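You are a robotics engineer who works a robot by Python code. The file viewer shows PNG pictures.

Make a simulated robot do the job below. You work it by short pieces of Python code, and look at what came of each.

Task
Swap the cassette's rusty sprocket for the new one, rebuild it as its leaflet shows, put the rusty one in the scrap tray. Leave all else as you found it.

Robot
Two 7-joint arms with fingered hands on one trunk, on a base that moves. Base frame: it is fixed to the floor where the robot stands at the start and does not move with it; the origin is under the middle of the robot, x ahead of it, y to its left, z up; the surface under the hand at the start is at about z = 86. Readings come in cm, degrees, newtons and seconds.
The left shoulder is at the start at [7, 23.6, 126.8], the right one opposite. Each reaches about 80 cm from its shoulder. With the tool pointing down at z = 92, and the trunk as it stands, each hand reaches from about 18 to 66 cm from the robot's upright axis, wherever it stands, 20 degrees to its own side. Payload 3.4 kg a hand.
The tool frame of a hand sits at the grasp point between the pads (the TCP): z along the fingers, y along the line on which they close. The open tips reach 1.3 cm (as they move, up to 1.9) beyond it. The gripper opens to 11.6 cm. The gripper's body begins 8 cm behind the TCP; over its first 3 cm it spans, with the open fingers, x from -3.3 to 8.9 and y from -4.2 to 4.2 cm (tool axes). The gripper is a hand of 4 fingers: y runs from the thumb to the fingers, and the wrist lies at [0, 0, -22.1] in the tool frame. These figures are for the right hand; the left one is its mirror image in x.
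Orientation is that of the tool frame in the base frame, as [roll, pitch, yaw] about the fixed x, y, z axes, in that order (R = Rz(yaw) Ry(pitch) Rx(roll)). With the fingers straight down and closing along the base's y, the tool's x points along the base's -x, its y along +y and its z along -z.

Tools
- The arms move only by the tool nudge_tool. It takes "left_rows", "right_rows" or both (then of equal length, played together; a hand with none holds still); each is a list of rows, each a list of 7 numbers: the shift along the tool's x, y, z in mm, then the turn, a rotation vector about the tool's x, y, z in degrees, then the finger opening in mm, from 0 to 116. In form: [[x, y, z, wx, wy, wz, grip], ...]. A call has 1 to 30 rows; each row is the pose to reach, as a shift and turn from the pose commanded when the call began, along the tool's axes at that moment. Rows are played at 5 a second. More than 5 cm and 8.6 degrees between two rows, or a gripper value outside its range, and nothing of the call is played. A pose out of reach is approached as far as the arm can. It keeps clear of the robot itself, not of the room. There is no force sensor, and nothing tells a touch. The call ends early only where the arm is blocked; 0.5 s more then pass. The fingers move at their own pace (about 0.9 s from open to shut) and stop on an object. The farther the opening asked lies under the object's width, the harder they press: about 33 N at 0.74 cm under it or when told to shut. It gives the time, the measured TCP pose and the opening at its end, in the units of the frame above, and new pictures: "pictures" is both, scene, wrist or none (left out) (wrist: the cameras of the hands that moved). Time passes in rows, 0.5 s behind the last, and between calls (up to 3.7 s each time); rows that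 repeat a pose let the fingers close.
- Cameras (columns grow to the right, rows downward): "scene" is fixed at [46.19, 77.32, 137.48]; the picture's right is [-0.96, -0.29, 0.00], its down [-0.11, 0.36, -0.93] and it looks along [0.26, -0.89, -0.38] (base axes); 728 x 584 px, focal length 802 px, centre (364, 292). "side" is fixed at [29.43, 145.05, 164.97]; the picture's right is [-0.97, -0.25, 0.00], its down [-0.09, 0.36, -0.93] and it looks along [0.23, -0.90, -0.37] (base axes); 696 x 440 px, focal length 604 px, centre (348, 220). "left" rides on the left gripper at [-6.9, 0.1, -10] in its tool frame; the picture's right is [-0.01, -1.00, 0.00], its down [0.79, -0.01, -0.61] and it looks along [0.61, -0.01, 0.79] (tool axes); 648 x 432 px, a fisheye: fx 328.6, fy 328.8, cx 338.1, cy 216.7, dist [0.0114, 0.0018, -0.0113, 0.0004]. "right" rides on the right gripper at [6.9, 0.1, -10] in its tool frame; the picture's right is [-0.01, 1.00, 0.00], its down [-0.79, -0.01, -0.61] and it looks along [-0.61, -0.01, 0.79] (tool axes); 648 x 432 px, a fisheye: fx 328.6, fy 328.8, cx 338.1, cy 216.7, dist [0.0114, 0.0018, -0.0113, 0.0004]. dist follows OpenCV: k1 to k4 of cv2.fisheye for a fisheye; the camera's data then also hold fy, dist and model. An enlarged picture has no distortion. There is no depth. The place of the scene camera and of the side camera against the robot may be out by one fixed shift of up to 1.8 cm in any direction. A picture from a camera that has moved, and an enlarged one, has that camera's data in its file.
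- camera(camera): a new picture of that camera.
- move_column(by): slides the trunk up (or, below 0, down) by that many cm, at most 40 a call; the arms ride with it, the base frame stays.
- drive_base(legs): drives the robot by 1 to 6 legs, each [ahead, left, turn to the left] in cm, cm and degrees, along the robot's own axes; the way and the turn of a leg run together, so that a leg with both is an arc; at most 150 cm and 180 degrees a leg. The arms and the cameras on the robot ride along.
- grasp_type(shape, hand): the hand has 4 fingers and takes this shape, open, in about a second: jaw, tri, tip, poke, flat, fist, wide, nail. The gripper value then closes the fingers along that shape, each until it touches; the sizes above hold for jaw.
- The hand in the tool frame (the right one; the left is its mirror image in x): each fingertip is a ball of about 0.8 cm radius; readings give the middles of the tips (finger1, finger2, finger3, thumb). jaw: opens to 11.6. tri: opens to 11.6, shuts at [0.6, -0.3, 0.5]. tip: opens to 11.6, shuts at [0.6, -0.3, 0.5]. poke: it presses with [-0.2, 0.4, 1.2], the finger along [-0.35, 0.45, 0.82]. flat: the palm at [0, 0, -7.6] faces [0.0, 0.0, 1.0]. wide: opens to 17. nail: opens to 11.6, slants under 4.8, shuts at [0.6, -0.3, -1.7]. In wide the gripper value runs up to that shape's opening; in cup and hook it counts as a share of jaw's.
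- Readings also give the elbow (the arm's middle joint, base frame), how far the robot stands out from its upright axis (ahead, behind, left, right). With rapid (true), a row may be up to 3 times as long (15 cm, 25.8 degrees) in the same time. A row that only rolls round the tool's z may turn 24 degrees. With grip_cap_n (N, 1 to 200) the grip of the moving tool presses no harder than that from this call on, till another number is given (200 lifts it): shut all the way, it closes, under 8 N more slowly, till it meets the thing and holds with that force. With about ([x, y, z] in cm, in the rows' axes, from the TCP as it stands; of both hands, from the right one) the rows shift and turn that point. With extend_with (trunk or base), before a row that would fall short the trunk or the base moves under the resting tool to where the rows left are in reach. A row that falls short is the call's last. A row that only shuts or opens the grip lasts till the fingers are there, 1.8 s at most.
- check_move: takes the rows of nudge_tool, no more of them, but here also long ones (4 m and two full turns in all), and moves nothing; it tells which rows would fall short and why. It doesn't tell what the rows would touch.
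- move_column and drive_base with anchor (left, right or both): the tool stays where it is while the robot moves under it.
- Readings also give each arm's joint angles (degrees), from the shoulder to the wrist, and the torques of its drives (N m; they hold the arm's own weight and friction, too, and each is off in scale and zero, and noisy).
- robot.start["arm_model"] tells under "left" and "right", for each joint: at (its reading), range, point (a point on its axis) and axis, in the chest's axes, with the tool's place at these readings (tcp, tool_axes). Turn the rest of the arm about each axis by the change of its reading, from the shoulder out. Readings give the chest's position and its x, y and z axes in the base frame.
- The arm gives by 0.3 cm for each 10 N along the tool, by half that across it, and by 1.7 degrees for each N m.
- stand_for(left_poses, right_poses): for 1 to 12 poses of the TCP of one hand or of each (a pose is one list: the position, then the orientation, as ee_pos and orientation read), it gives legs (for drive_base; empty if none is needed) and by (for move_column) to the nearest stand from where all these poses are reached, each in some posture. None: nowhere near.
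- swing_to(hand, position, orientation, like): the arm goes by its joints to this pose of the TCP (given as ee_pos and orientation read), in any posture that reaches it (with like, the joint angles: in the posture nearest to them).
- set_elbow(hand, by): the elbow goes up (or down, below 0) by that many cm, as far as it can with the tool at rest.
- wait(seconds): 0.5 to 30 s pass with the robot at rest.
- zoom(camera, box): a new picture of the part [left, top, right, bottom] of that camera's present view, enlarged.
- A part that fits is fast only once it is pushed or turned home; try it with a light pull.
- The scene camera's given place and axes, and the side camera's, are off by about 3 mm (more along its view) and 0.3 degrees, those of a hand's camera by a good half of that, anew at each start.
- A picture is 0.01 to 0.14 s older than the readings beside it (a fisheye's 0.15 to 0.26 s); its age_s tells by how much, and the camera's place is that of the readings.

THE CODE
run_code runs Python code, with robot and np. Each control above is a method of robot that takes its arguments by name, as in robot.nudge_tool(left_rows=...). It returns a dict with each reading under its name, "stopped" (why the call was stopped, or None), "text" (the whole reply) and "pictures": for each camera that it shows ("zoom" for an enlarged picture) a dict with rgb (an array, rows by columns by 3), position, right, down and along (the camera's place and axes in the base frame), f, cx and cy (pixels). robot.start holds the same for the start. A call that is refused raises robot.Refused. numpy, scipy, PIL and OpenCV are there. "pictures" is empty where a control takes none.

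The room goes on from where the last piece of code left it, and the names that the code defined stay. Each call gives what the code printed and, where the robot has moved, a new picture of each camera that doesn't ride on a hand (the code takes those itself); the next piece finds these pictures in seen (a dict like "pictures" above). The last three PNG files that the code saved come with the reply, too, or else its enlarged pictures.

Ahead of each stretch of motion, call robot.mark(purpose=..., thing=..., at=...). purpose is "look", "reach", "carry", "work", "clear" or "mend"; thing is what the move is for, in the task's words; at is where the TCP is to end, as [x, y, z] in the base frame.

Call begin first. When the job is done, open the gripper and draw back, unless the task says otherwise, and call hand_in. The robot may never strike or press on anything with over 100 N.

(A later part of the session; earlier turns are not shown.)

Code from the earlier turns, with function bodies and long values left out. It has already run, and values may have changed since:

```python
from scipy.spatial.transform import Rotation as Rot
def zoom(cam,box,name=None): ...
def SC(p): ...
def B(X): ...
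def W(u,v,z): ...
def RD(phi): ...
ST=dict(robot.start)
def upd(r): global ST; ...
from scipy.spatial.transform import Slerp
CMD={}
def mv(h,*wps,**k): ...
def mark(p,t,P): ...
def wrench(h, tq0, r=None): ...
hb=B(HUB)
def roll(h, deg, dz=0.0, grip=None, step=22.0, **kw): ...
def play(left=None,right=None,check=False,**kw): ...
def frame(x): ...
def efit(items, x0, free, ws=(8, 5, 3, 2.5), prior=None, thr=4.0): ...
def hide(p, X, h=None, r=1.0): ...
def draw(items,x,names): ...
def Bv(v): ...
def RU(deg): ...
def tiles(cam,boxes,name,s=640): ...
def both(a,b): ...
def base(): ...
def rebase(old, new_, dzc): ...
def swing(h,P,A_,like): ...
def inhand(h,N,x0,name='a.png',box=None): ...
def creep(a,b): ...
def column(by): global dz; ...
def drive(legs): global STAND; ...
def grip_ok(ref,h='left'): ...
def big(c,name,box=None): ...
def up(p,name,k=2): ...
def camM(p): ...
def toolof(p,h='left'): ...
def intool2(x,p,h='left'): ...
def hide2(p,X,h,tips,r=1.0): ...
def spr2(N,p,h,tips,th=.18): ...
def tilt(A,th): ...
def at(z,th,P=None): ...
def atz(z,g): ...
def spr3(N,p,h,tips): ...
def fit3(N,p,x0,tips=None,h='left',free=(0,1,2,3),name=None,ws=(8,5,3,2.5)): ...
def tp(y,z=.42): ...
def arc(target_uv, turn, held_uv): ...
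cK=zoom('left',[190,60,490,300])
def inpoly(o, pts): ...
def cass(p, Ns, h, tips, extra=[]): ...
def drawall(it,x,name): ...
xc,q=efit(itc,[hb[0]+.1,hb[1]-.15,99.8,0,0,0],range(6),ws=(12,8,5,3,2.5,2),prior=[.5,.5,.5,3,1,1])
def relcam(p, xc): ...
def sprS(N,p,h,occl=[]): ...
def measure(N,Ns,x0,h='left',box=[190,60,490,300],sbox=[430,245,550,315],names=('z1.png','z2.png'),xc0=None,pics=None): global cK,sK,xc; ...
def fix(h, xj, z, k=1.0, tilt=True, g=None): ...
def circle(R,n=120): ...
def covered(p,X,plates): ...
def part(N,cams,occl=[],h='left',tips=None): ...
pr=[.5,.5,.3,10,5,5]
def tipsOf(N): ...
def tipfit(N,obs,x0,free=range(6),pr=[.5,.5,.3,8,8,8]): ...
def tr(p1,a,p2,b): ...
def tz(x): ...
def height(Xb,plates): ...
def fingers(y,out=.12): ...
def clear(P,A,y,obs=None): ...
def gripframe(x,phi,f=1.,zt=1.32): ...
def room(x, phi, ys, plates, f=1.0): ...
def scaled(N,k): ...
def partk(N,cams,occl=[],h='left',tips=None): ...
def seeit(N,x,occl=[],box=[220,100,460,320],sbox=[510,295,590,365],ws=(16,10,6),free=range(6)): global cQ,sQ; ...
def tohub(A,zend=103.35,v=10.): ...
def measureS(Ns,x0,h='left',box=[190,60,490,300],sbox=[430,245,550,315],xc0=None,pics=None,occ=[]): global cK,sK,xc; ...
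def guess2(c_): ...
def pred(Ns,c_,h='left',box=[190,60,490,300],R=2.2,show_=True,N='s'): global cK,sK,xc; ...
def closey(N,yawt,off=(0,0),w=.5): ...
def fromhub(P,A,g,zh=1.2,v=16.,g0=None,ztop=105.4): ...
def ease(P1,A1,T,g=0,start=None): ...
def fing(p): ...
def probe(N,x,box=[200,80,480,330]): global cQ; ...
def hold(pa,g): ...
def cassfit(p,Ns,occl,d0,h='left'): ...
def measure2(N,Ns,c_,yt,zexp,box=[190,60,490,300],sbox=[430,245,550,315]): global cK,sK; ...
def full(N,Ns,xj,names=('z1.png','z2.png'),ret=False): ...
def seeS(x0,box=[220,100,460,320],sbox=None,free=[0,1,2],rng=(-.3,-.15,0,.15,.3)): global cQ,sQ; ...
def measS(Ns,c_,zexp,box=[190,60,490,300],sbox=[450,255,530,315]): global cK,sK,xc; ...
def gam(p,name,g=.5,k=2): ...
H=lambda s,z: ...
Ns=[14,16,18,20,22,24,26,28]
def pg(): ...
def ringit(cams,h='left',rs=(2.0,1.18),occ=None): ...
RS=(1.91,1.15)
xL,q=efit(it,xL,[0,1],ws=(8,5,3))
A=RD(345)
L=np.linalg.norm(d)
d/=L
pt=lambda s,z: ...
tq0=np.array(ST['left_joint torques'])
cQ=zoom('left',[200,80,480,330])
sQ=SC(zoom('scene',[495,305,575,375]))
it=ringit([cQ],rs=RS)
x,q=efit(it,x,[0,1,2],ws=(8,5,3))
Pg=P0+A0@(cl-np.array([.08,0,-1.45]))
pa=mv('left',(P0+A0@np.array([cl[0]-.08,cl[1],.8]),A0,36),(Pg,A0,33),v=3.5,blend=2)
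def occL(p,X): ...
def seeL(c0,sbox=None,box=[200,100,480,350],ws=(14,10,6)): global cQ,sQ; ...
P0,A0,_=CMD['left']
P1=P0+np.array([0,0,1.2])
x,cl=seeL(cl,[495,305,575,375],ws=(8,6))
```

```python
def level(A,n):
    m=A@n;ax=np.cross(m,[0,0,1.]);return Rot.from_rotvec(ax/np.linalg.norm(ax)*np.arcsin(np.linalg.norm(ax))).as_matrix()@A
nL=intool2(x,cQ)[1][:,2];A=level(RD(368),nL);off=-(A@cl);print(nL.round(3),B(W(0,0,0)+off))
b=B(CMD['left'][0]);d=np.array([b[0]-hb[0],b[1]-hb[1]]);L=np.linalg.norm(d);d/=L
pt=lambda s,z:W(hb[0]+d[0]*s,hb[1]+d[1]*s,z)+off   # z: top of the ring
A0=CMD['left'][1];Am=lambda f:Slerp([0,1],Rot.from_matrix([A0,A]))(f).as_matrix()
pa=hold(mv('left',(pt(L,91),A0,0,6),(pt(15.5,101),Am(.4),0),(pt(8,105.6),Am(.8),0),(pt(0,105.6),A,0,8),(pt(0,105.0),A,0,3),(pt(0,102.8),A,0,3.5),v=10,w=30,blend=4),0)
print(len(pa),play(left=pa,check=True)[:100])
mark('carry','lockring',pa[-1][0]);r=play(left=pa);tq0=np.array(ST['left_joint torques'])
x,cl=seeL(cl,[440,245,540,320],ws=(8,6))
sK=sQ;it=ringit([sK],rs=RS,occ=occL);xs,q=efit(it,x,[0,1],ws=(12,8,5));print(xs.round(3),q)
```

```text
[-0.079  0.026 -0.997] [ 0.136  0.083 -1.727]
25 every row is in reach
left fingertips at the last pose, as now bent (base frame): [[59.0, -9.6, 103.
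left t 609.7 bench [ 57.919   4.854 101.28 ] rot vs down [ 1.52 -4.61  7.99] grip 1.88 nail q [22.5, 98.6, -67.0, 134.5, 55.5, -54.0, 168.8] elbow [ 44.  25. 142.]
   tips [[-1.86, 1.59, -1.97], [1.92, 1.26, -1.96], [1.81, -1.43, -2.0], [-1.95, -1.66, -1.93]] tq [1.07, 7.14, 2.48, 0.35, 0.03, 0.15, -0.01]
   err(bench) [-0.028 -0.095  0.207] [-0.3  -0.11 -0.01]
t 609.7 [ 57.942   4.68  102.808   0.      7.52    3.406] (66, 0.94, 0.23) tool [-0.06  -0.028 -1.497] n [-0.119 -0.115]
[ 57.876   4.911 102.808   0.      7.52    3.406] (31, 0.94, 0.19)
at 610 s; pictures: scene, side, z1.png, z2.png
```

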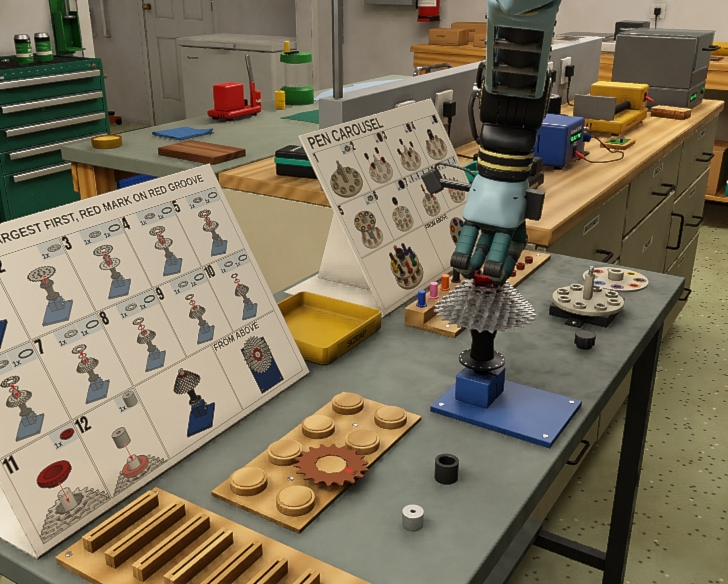

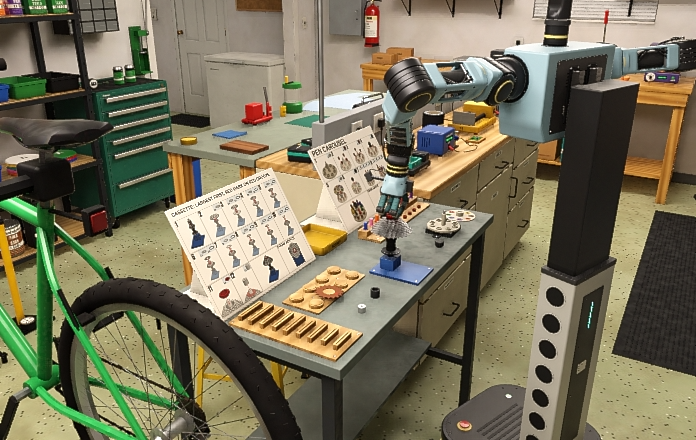

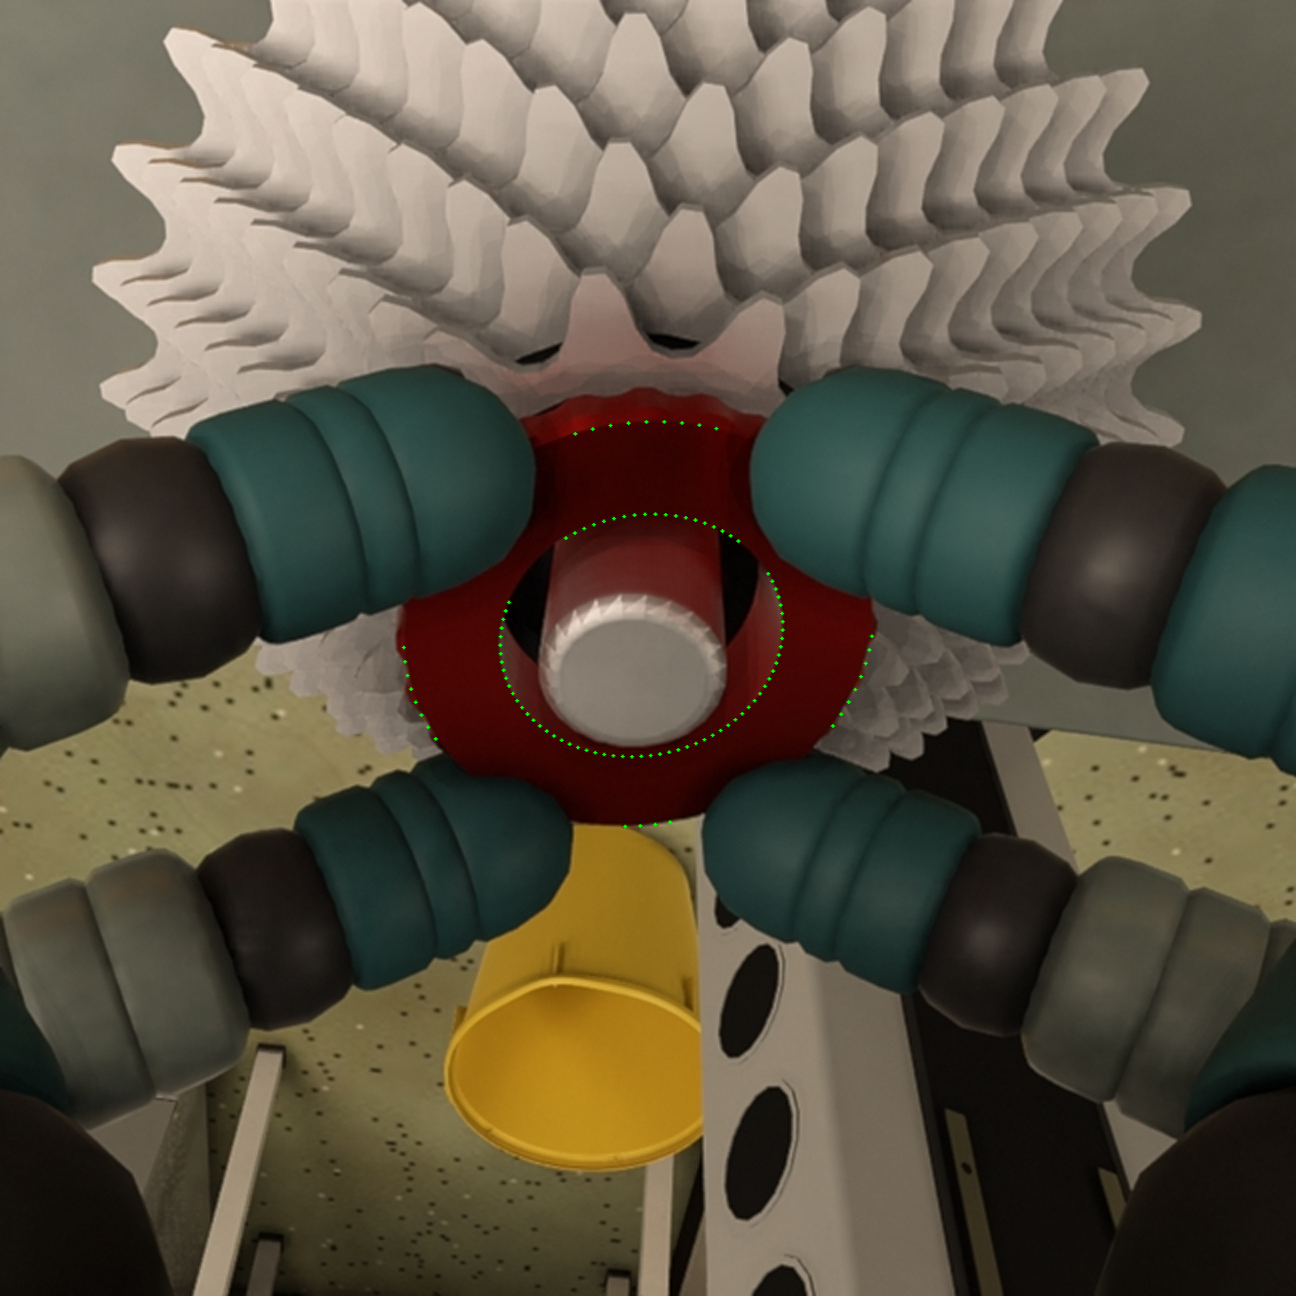

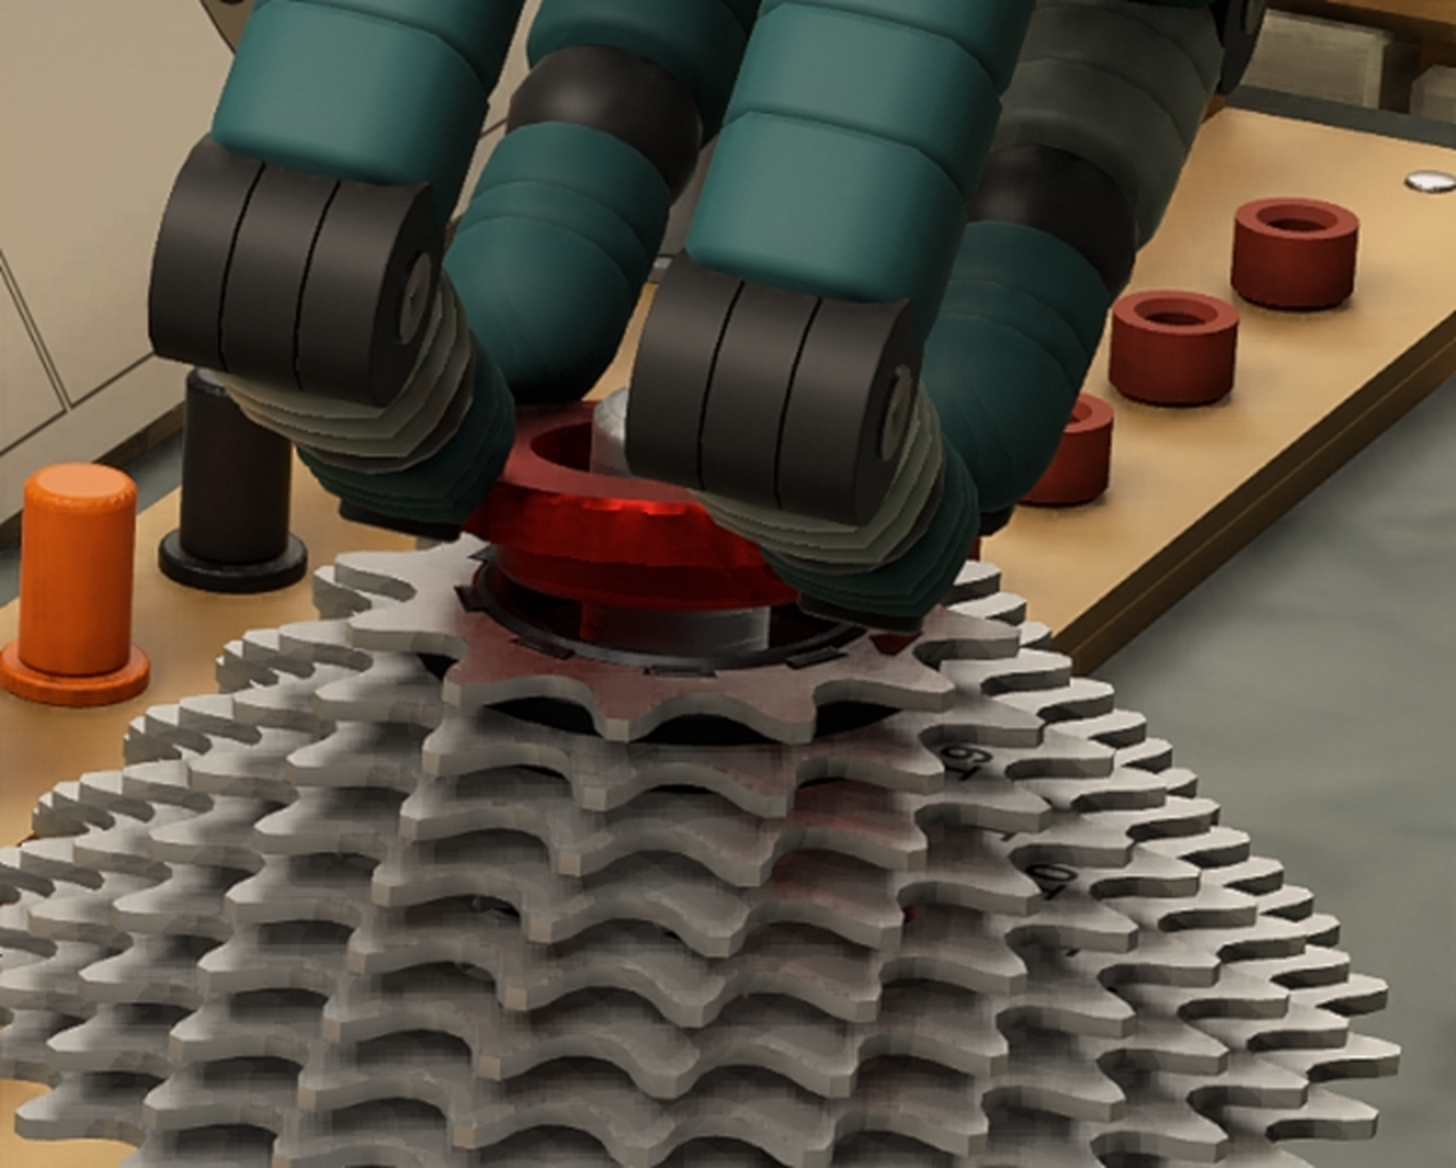

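```python
Ns=[12]+[n for n in Ns if n!=12];print(Ns)
def seeH(c0,sbox=[440,245,540,320],d0=(0,0,0)):
    global cK,sK,xc
    cK=zoom('left',[170,40,510,350]);cK['hand']=True;sK=SC(zoom('scene',sbox))
    P_,A_=toolof(cK);x0=np.r_[B(P_+A_@np.array(c0)),0,0,0]
    it=ringit([cK],rs=RS,occ=occL);x,q=efit(it,x0,[0,1,2,4,5],ws=(12,8,6,4,3),prior=[.5,.5,.5,3,8,8]);c,Am=intool2(x,cK)
    xc,q2=cassfit(cK,Ns,[(2.1,)+frame(x),(2.1,)+frame(np.array(x)-[0,0,.55,0,0,0])],np.array(d0,float))
    print('ring',x.round(3),q,'tool',c.round(3),'n',Am[:2,2].round(3));print('cass',np.round(xc,3),q2)
    draw(it,x,['z1.png']);up(sK,'z2.png');return x,c
x,cl=seeH(cl)
```

```text
[12, 14, 16, 18, 20, 22, 24, 26, 28]
ring [ 58.036   4.702 102.891   0.      6.407  -1.118] (81, 0.72, 0.4) tool [-0.163 -0.016 -1.572] n [-0.045 -0.085]
cass [57.791  4.726 99.869  0.205  0.     0.   ] (992, 0.84, 0.52)
at 610 s; pictures: z1.png, z2.png
```

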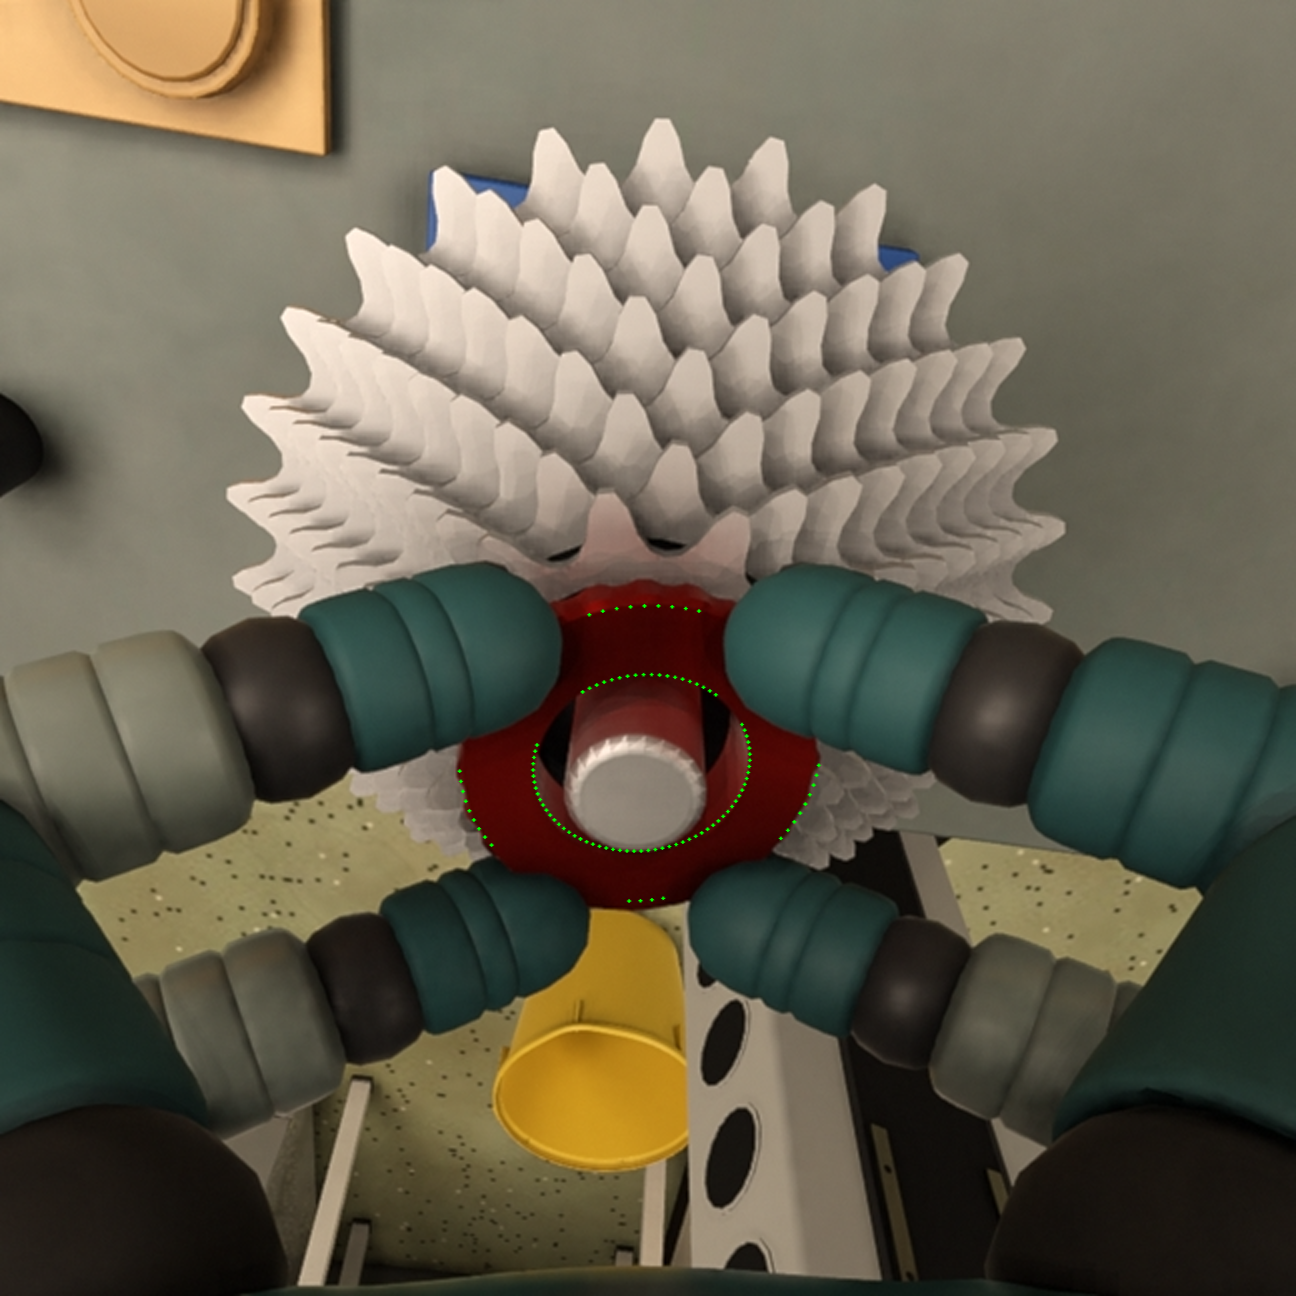

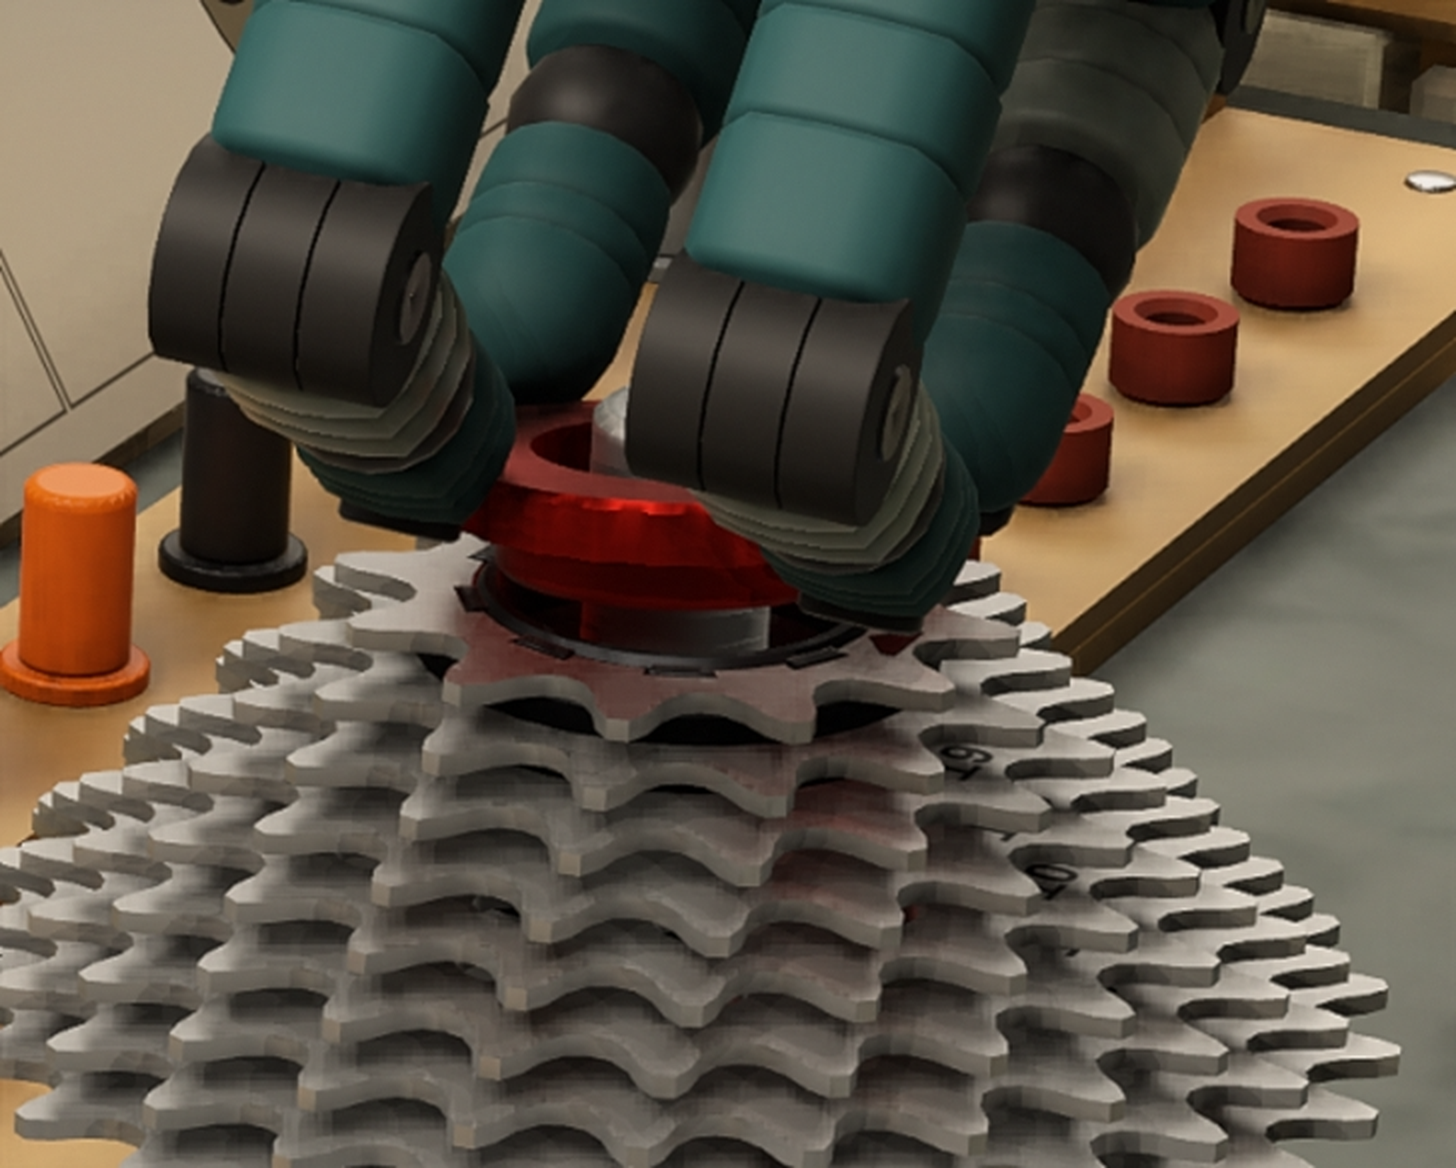

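```python
P0,A0,_=CMD['left'];P1=P0+(W(-.04,-.06,-.2)-W(0,0,0));PS=W(57.88,4.89,100.85);A=RD(368)
Am=lambda f:Slerp([0,1],Rot.from_matrix([A0,A]))(f).as_matrix()
pa=[[(P0+P1)/2,A0,0.],[P1,A0,0.],[P1,A0,0.],[P1,A0,27.],[P1,A0,31.],[P1+(PS-P1)*.4,Am(.4),31.],[P1+(PS-P1)*.8,Am(.8),31.],[PS,A,31.],[PS,A,31.]]
mark('carry','lockring',PS);r=play(left=pa);print(wrench('left',tq0))
x,cl=seeL([.08,0,-1.55],ws=(14,10,6));x,cl=seeH(cl)
```

```text
left t 612.4 bench [ 57.77    4.792 100.83 ] rot vs down [-0.01  0.1   8.05] grip 2.93 nail q [22.8, 97.4, -66.0, 130.8, 64.2, -53.8, 161.7] elbow [ 45.  25. 142.]
   tips [[-1.9, 2.13, -1.93], [1.89, 1.95, -2.03], [1.83, -1.99, -2.0], [-1.97, -2.19, -1.9]] tq [3.53, 7.9, 3.94, -0.38, -0.19, 0.03, -0.02]
   err(bench) [-0.11  -0.098 -0.02 ] [0.01 0.1  0.05]
[ 2.05  1.55  5.41 -0.03  0.23  0.01]
t 612.4 [ 57.797   4.949 102.606   0.      0.062  -0.529] (122, 0.89, 0.23) tool [ 0.083  0.05  -1.823] n [0.013 0.004]
ring [ 57.813   4.949 102.627   0.      0.193  -0.739] (124, 0.85, 0.25) tool [ 0.067  0.049 -1.844] n [0.017 0.002]
cass [57.731  4.934 99.904  0.245  0.     0.   ] (989, 0.81, 0.54)
at 612 s; pictures: scene, side, z1.png, z2.png
```

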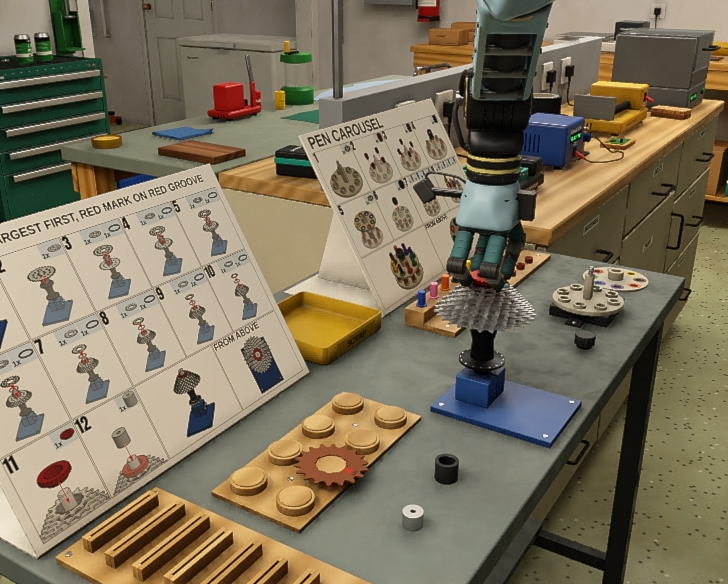

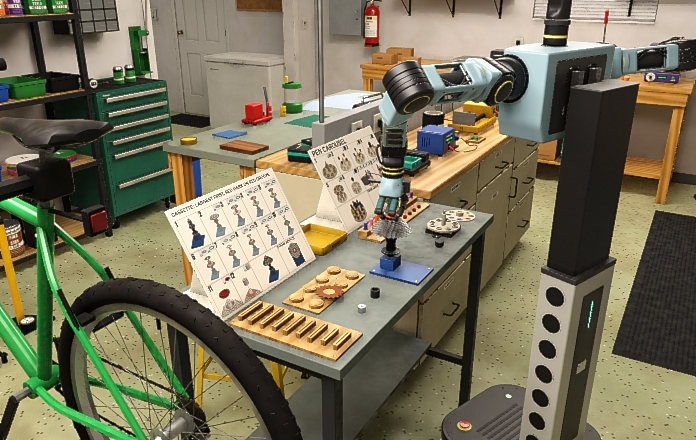

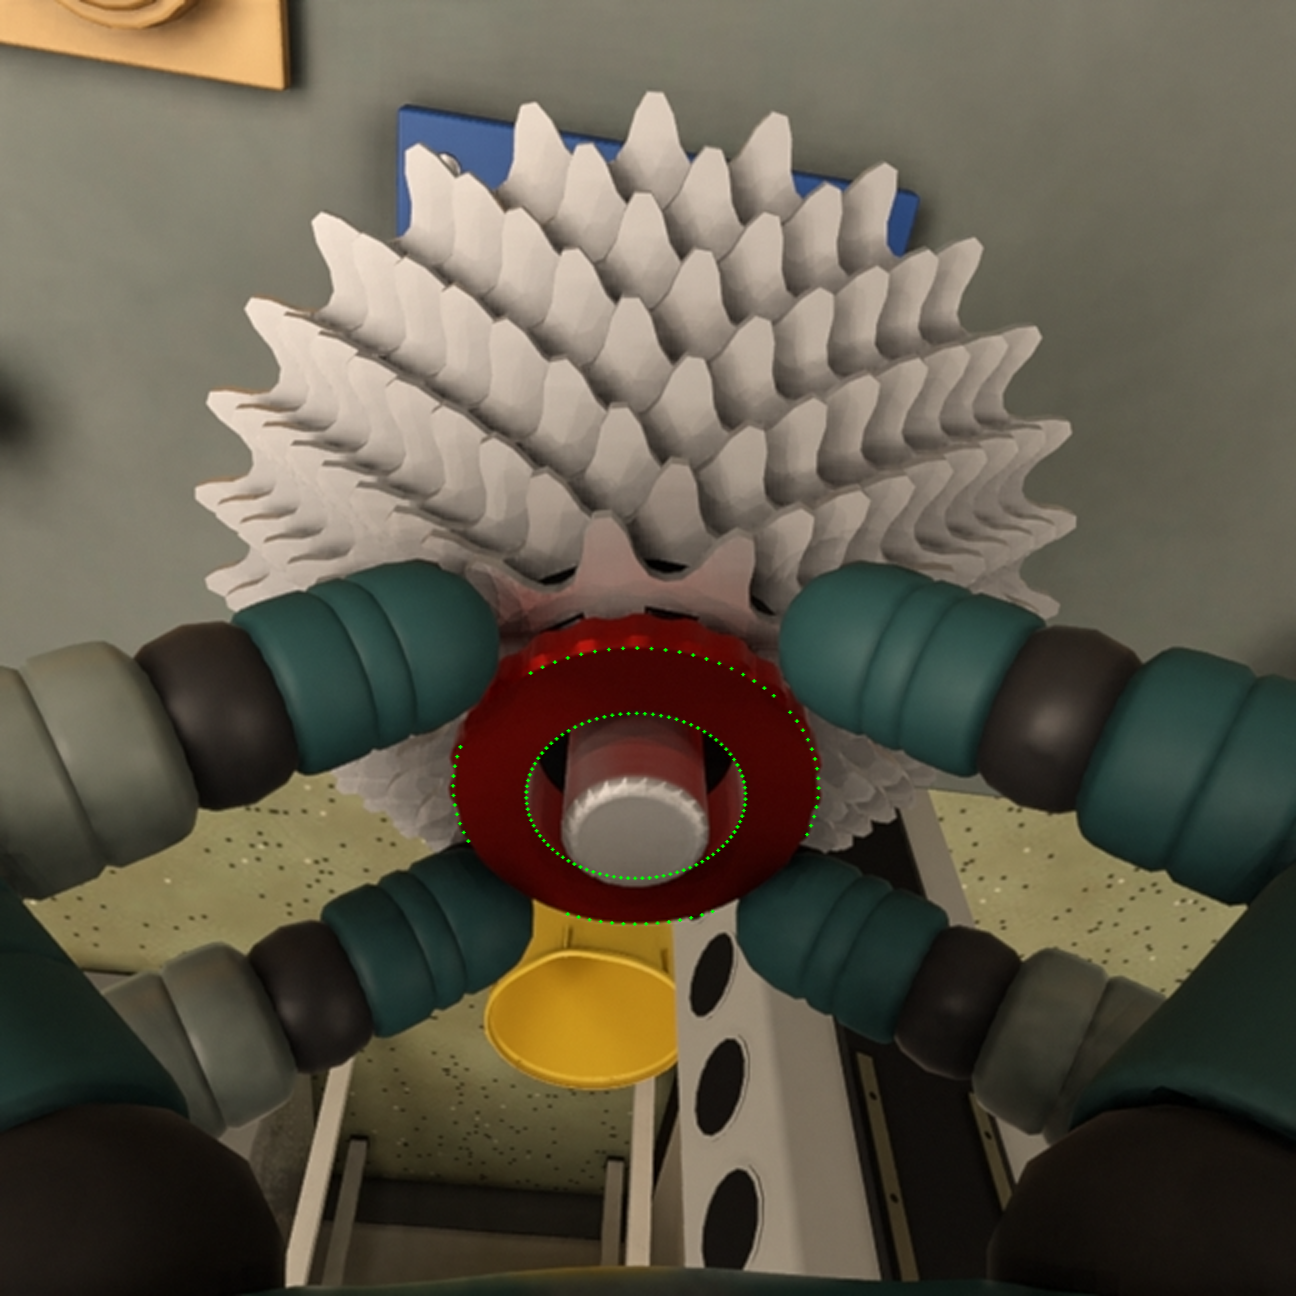

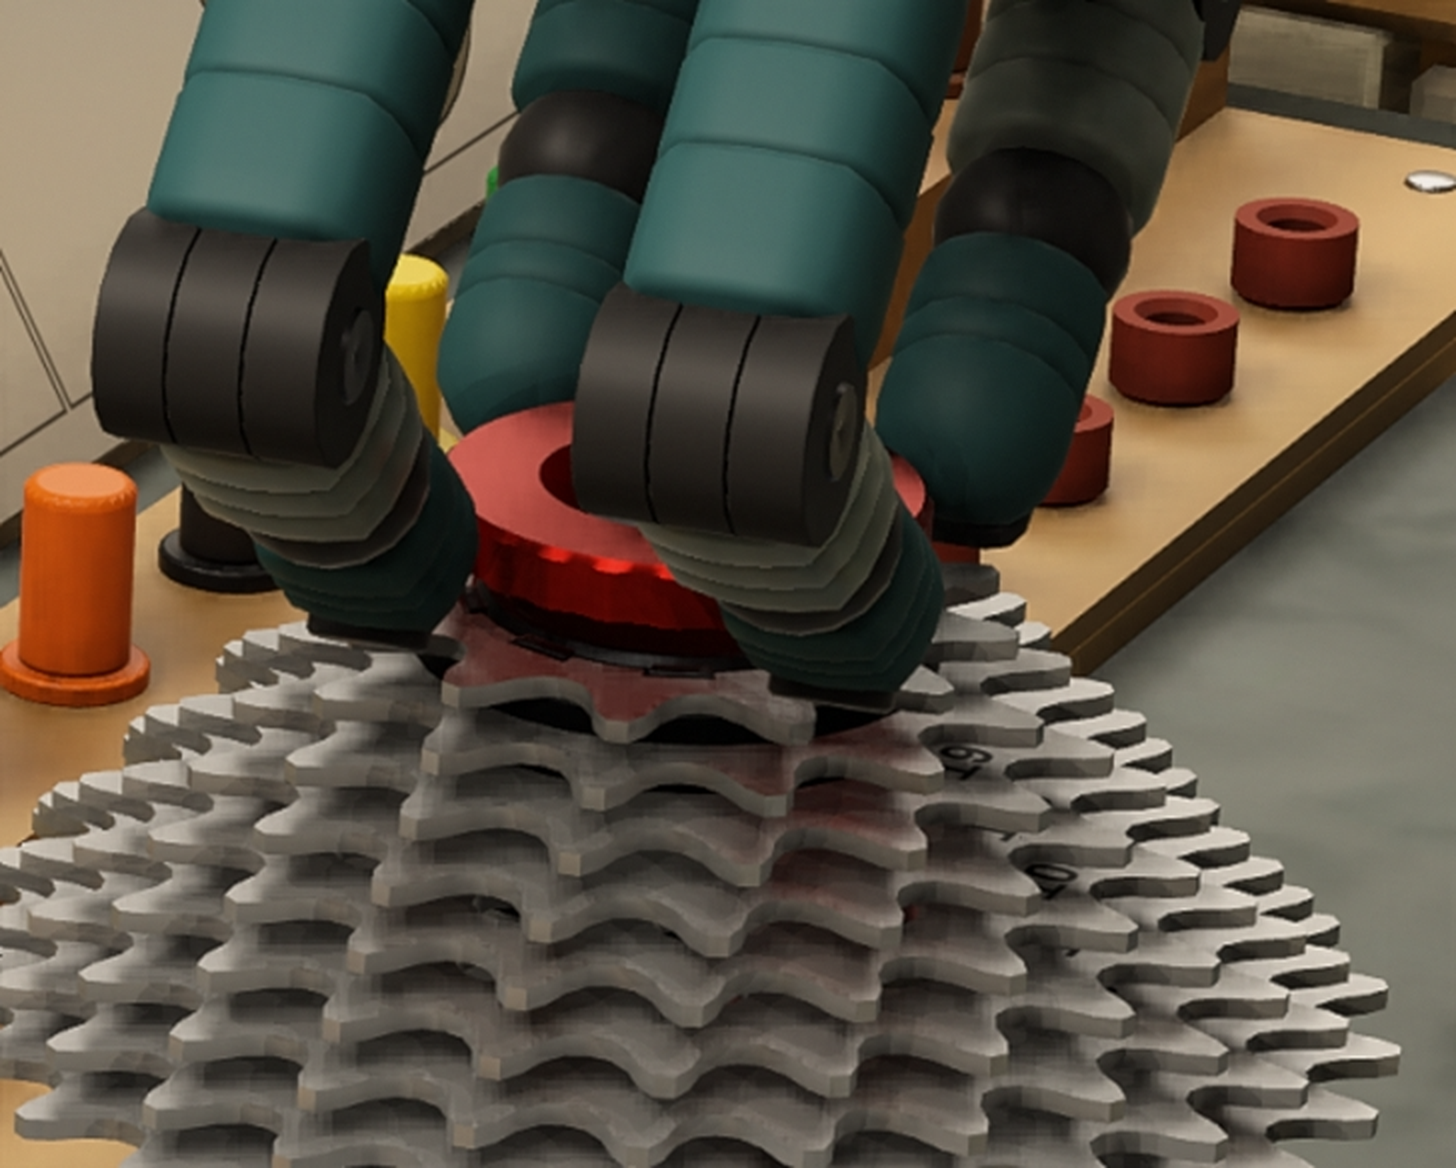

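```python
tq0=np.array(ST['left_joint torques'])
P0,A0,_=CMD['left'];P1=P0+A0@np.array([0,.05,.25])
mark('work','lockring',P1)
r=play(left=[[P0+(P1-P0)*.3,A0,26.],[P0+(P1-P0)*.7,A0,21.],[P1,A0,0.],[P1,A0,0.]],grip_cap_n=10);print(wrench('left',tq0))
x,cl=seeL([.08,0,-2.0],ws=(10,8,6));x,cl=seeH(cl)
```

```text
left t 613.8 bench [ 57.813   4.898 100.68 ] rot vs down [-0.1  -0.01  8.05] grip 2.19 nail q [22.7, 97.4, -66.1, 130.6, 64.0, -53.5, 161.6] elbow [ 45.  25. 142.]
   tips [[-1.94, 1.62, -2.04], [1.92, 1.64, -2.04], [2.0, -1.68, -1.97], [-1.89, -1.81, -1.93]] tq [2.58, 7.61, 2.94, 0.14, -0.19, 0.3, 0.02]
   err(bench) [-0.06  -0.042  0.08 ] [-0.1   0.01  0.05]
[-0.83 -0.97 -3.42  0.01 -0.26  0.02]
t 613.8 [ 57.809   4.884 102.577   0.      0.216  -0.94 ] (99, 0.85, 0.22) tool [ 0.035  0.027 -1.925] n [ 0.017 -0.002]
ring [ 57.816   4.886 102.585   0.      0.162  -1.178] (100, 0.89, 0.25) tool [ 0.028  0.028 -1.933] n [ 0.021 -0.   ]
cass [57.756  4.873 99.904  0.245  0.     0.   ] (919, 0.81, 0.55)
at 614 s; pictures: scene, side, z1.png, z2.png
```

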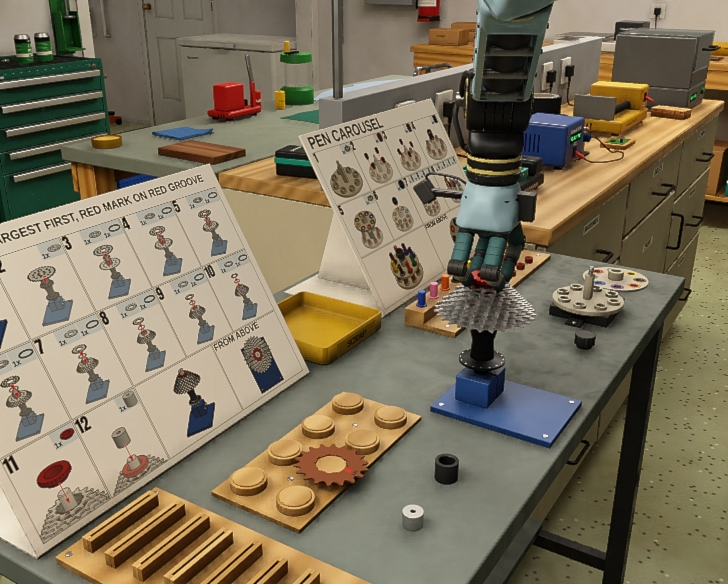

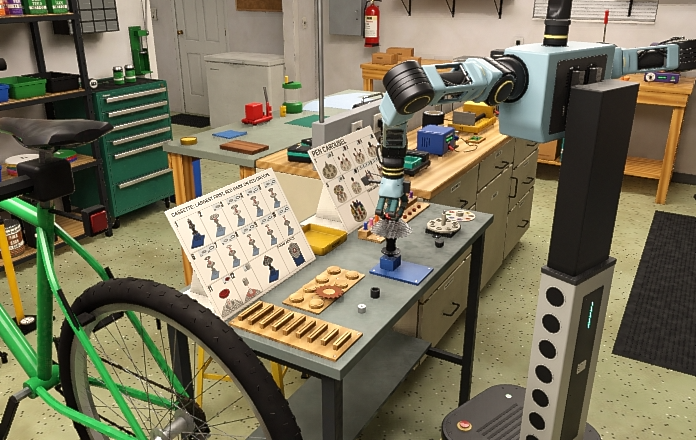

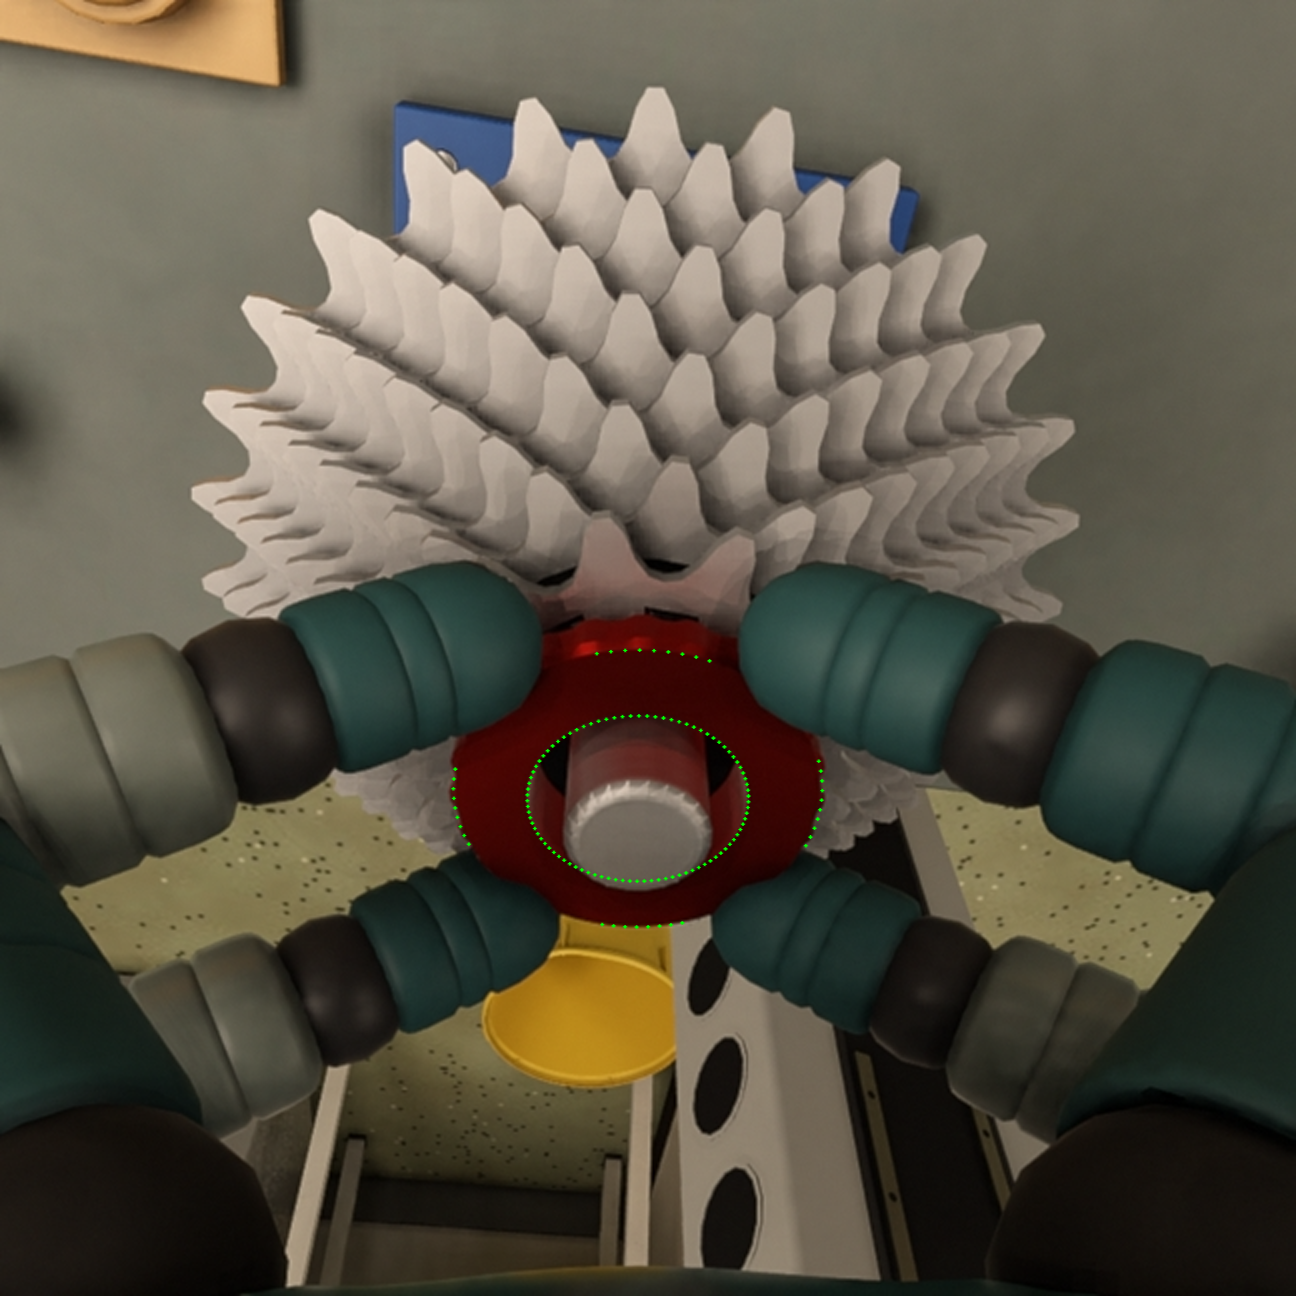

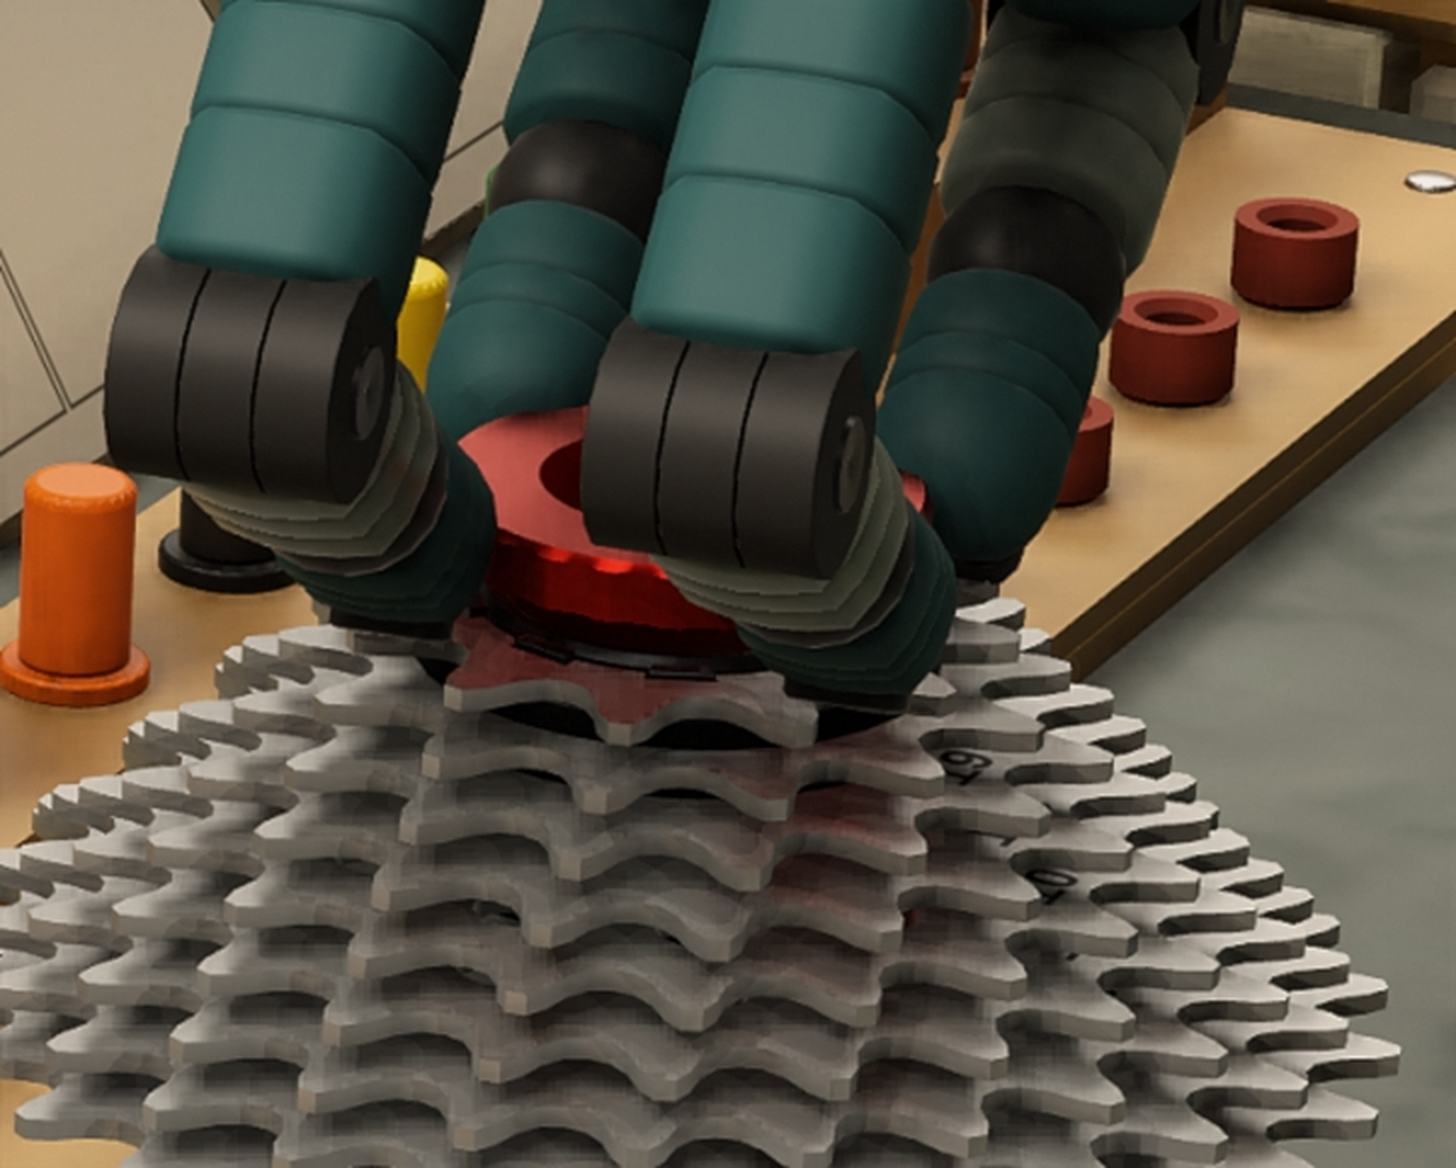

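```python
P0,A0,_=CMD['left'];u=np.array([0,0,1.])
r=play(left=[[P0+.05*u,A0,27.],[P0+.42*u,A0,27.],[P0+.42*u,A0,22.],[P0+.36*u,A0,0.],[P0+.36*u,A0,0.]],grip_cap_n=10);print(wrench('left',tq0))
x,cl=seeL([.05,0,-1.55],ws=(10,8,6))
r=roll('left',-324,dz=-.1,grip=0);print(wrench('left',tq0))
x,cl=seeL(cl,ws=(10,8,6));x,cl=seeH(cl)
```

```text
left t 615.8 bench [ 57.794   4.965 100.85 ] rot vs down [-0.1  -0.01  8.05] grip 2.24 nail q [22.8, 97.8, -66.0, 131.1, 64.3, -53.6, 161.7] elbow [ 45.  25. 142.]
   tips [[-1.84, 1.7, -1.93], [1.94, 1.69, -1.84], [2.0, -1.68, -1.97], [-1.89, -1.81, -1.93]] tq [3.7, 8.14, 4.33, 0.18, -0.23, 0.1, 0.0]
   err(bench) [-0.079  0.026 -0.11 ] [-0.1   0.01  0.05]
[-0.34 -0.46  2.06  0.06 -0.1   0.01]
t 615.8 [ 57.801   4.826 102.708   0.      0.283  -0.948] (101, 0.89, 0.23) tool [ 0.042  0.013 -1.731] n [ 0.018 -0.003]
left t 619.6 bench [ 57.646   4.976 100.82 ] rot vs down [-0.27  0.11 43.85] grip 2.15 nail q [9.5, 98.9, -53.7, 131.0, 64.7, -51.5, -161.4] elbow [ 46.  25. 143.]
   tips [[-1.9, 1.59, -1.95], [1.97, 1.57, -1.89], [2.0, -1.68, -1.97], [-1.89, -1.81, -1.93]] tq [2.89, 9.24, 3.59, 0.15, -0.35, -0.31, -0.05]
   err(bench) [-0.227  0.036 -0.04 ] [-0.27  0.08 -0.15]
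[-2.48  0.99  2.59  0.08 -0.26 -0.05]
t 619.6 [ 57.785   4.771 102.484   0.      0.418  -0.512] (96, 0.91, 0.24) tool [ 0.06   0.006 -1.735] n [0.016 0.001]
ring [ 57.789   4.775 102.491   0.      0.41   -0.54 ] (98, 0.92, 0.25) tool [ 0.054  0.006 -1.742] n [0.016 0.001]
cass [57.742  4.723 99.835 -0.19   0.     0.   ] (905, 0.82, 0.6)
at 620 s; pictures: scene, side, z1.png, z2.png
```

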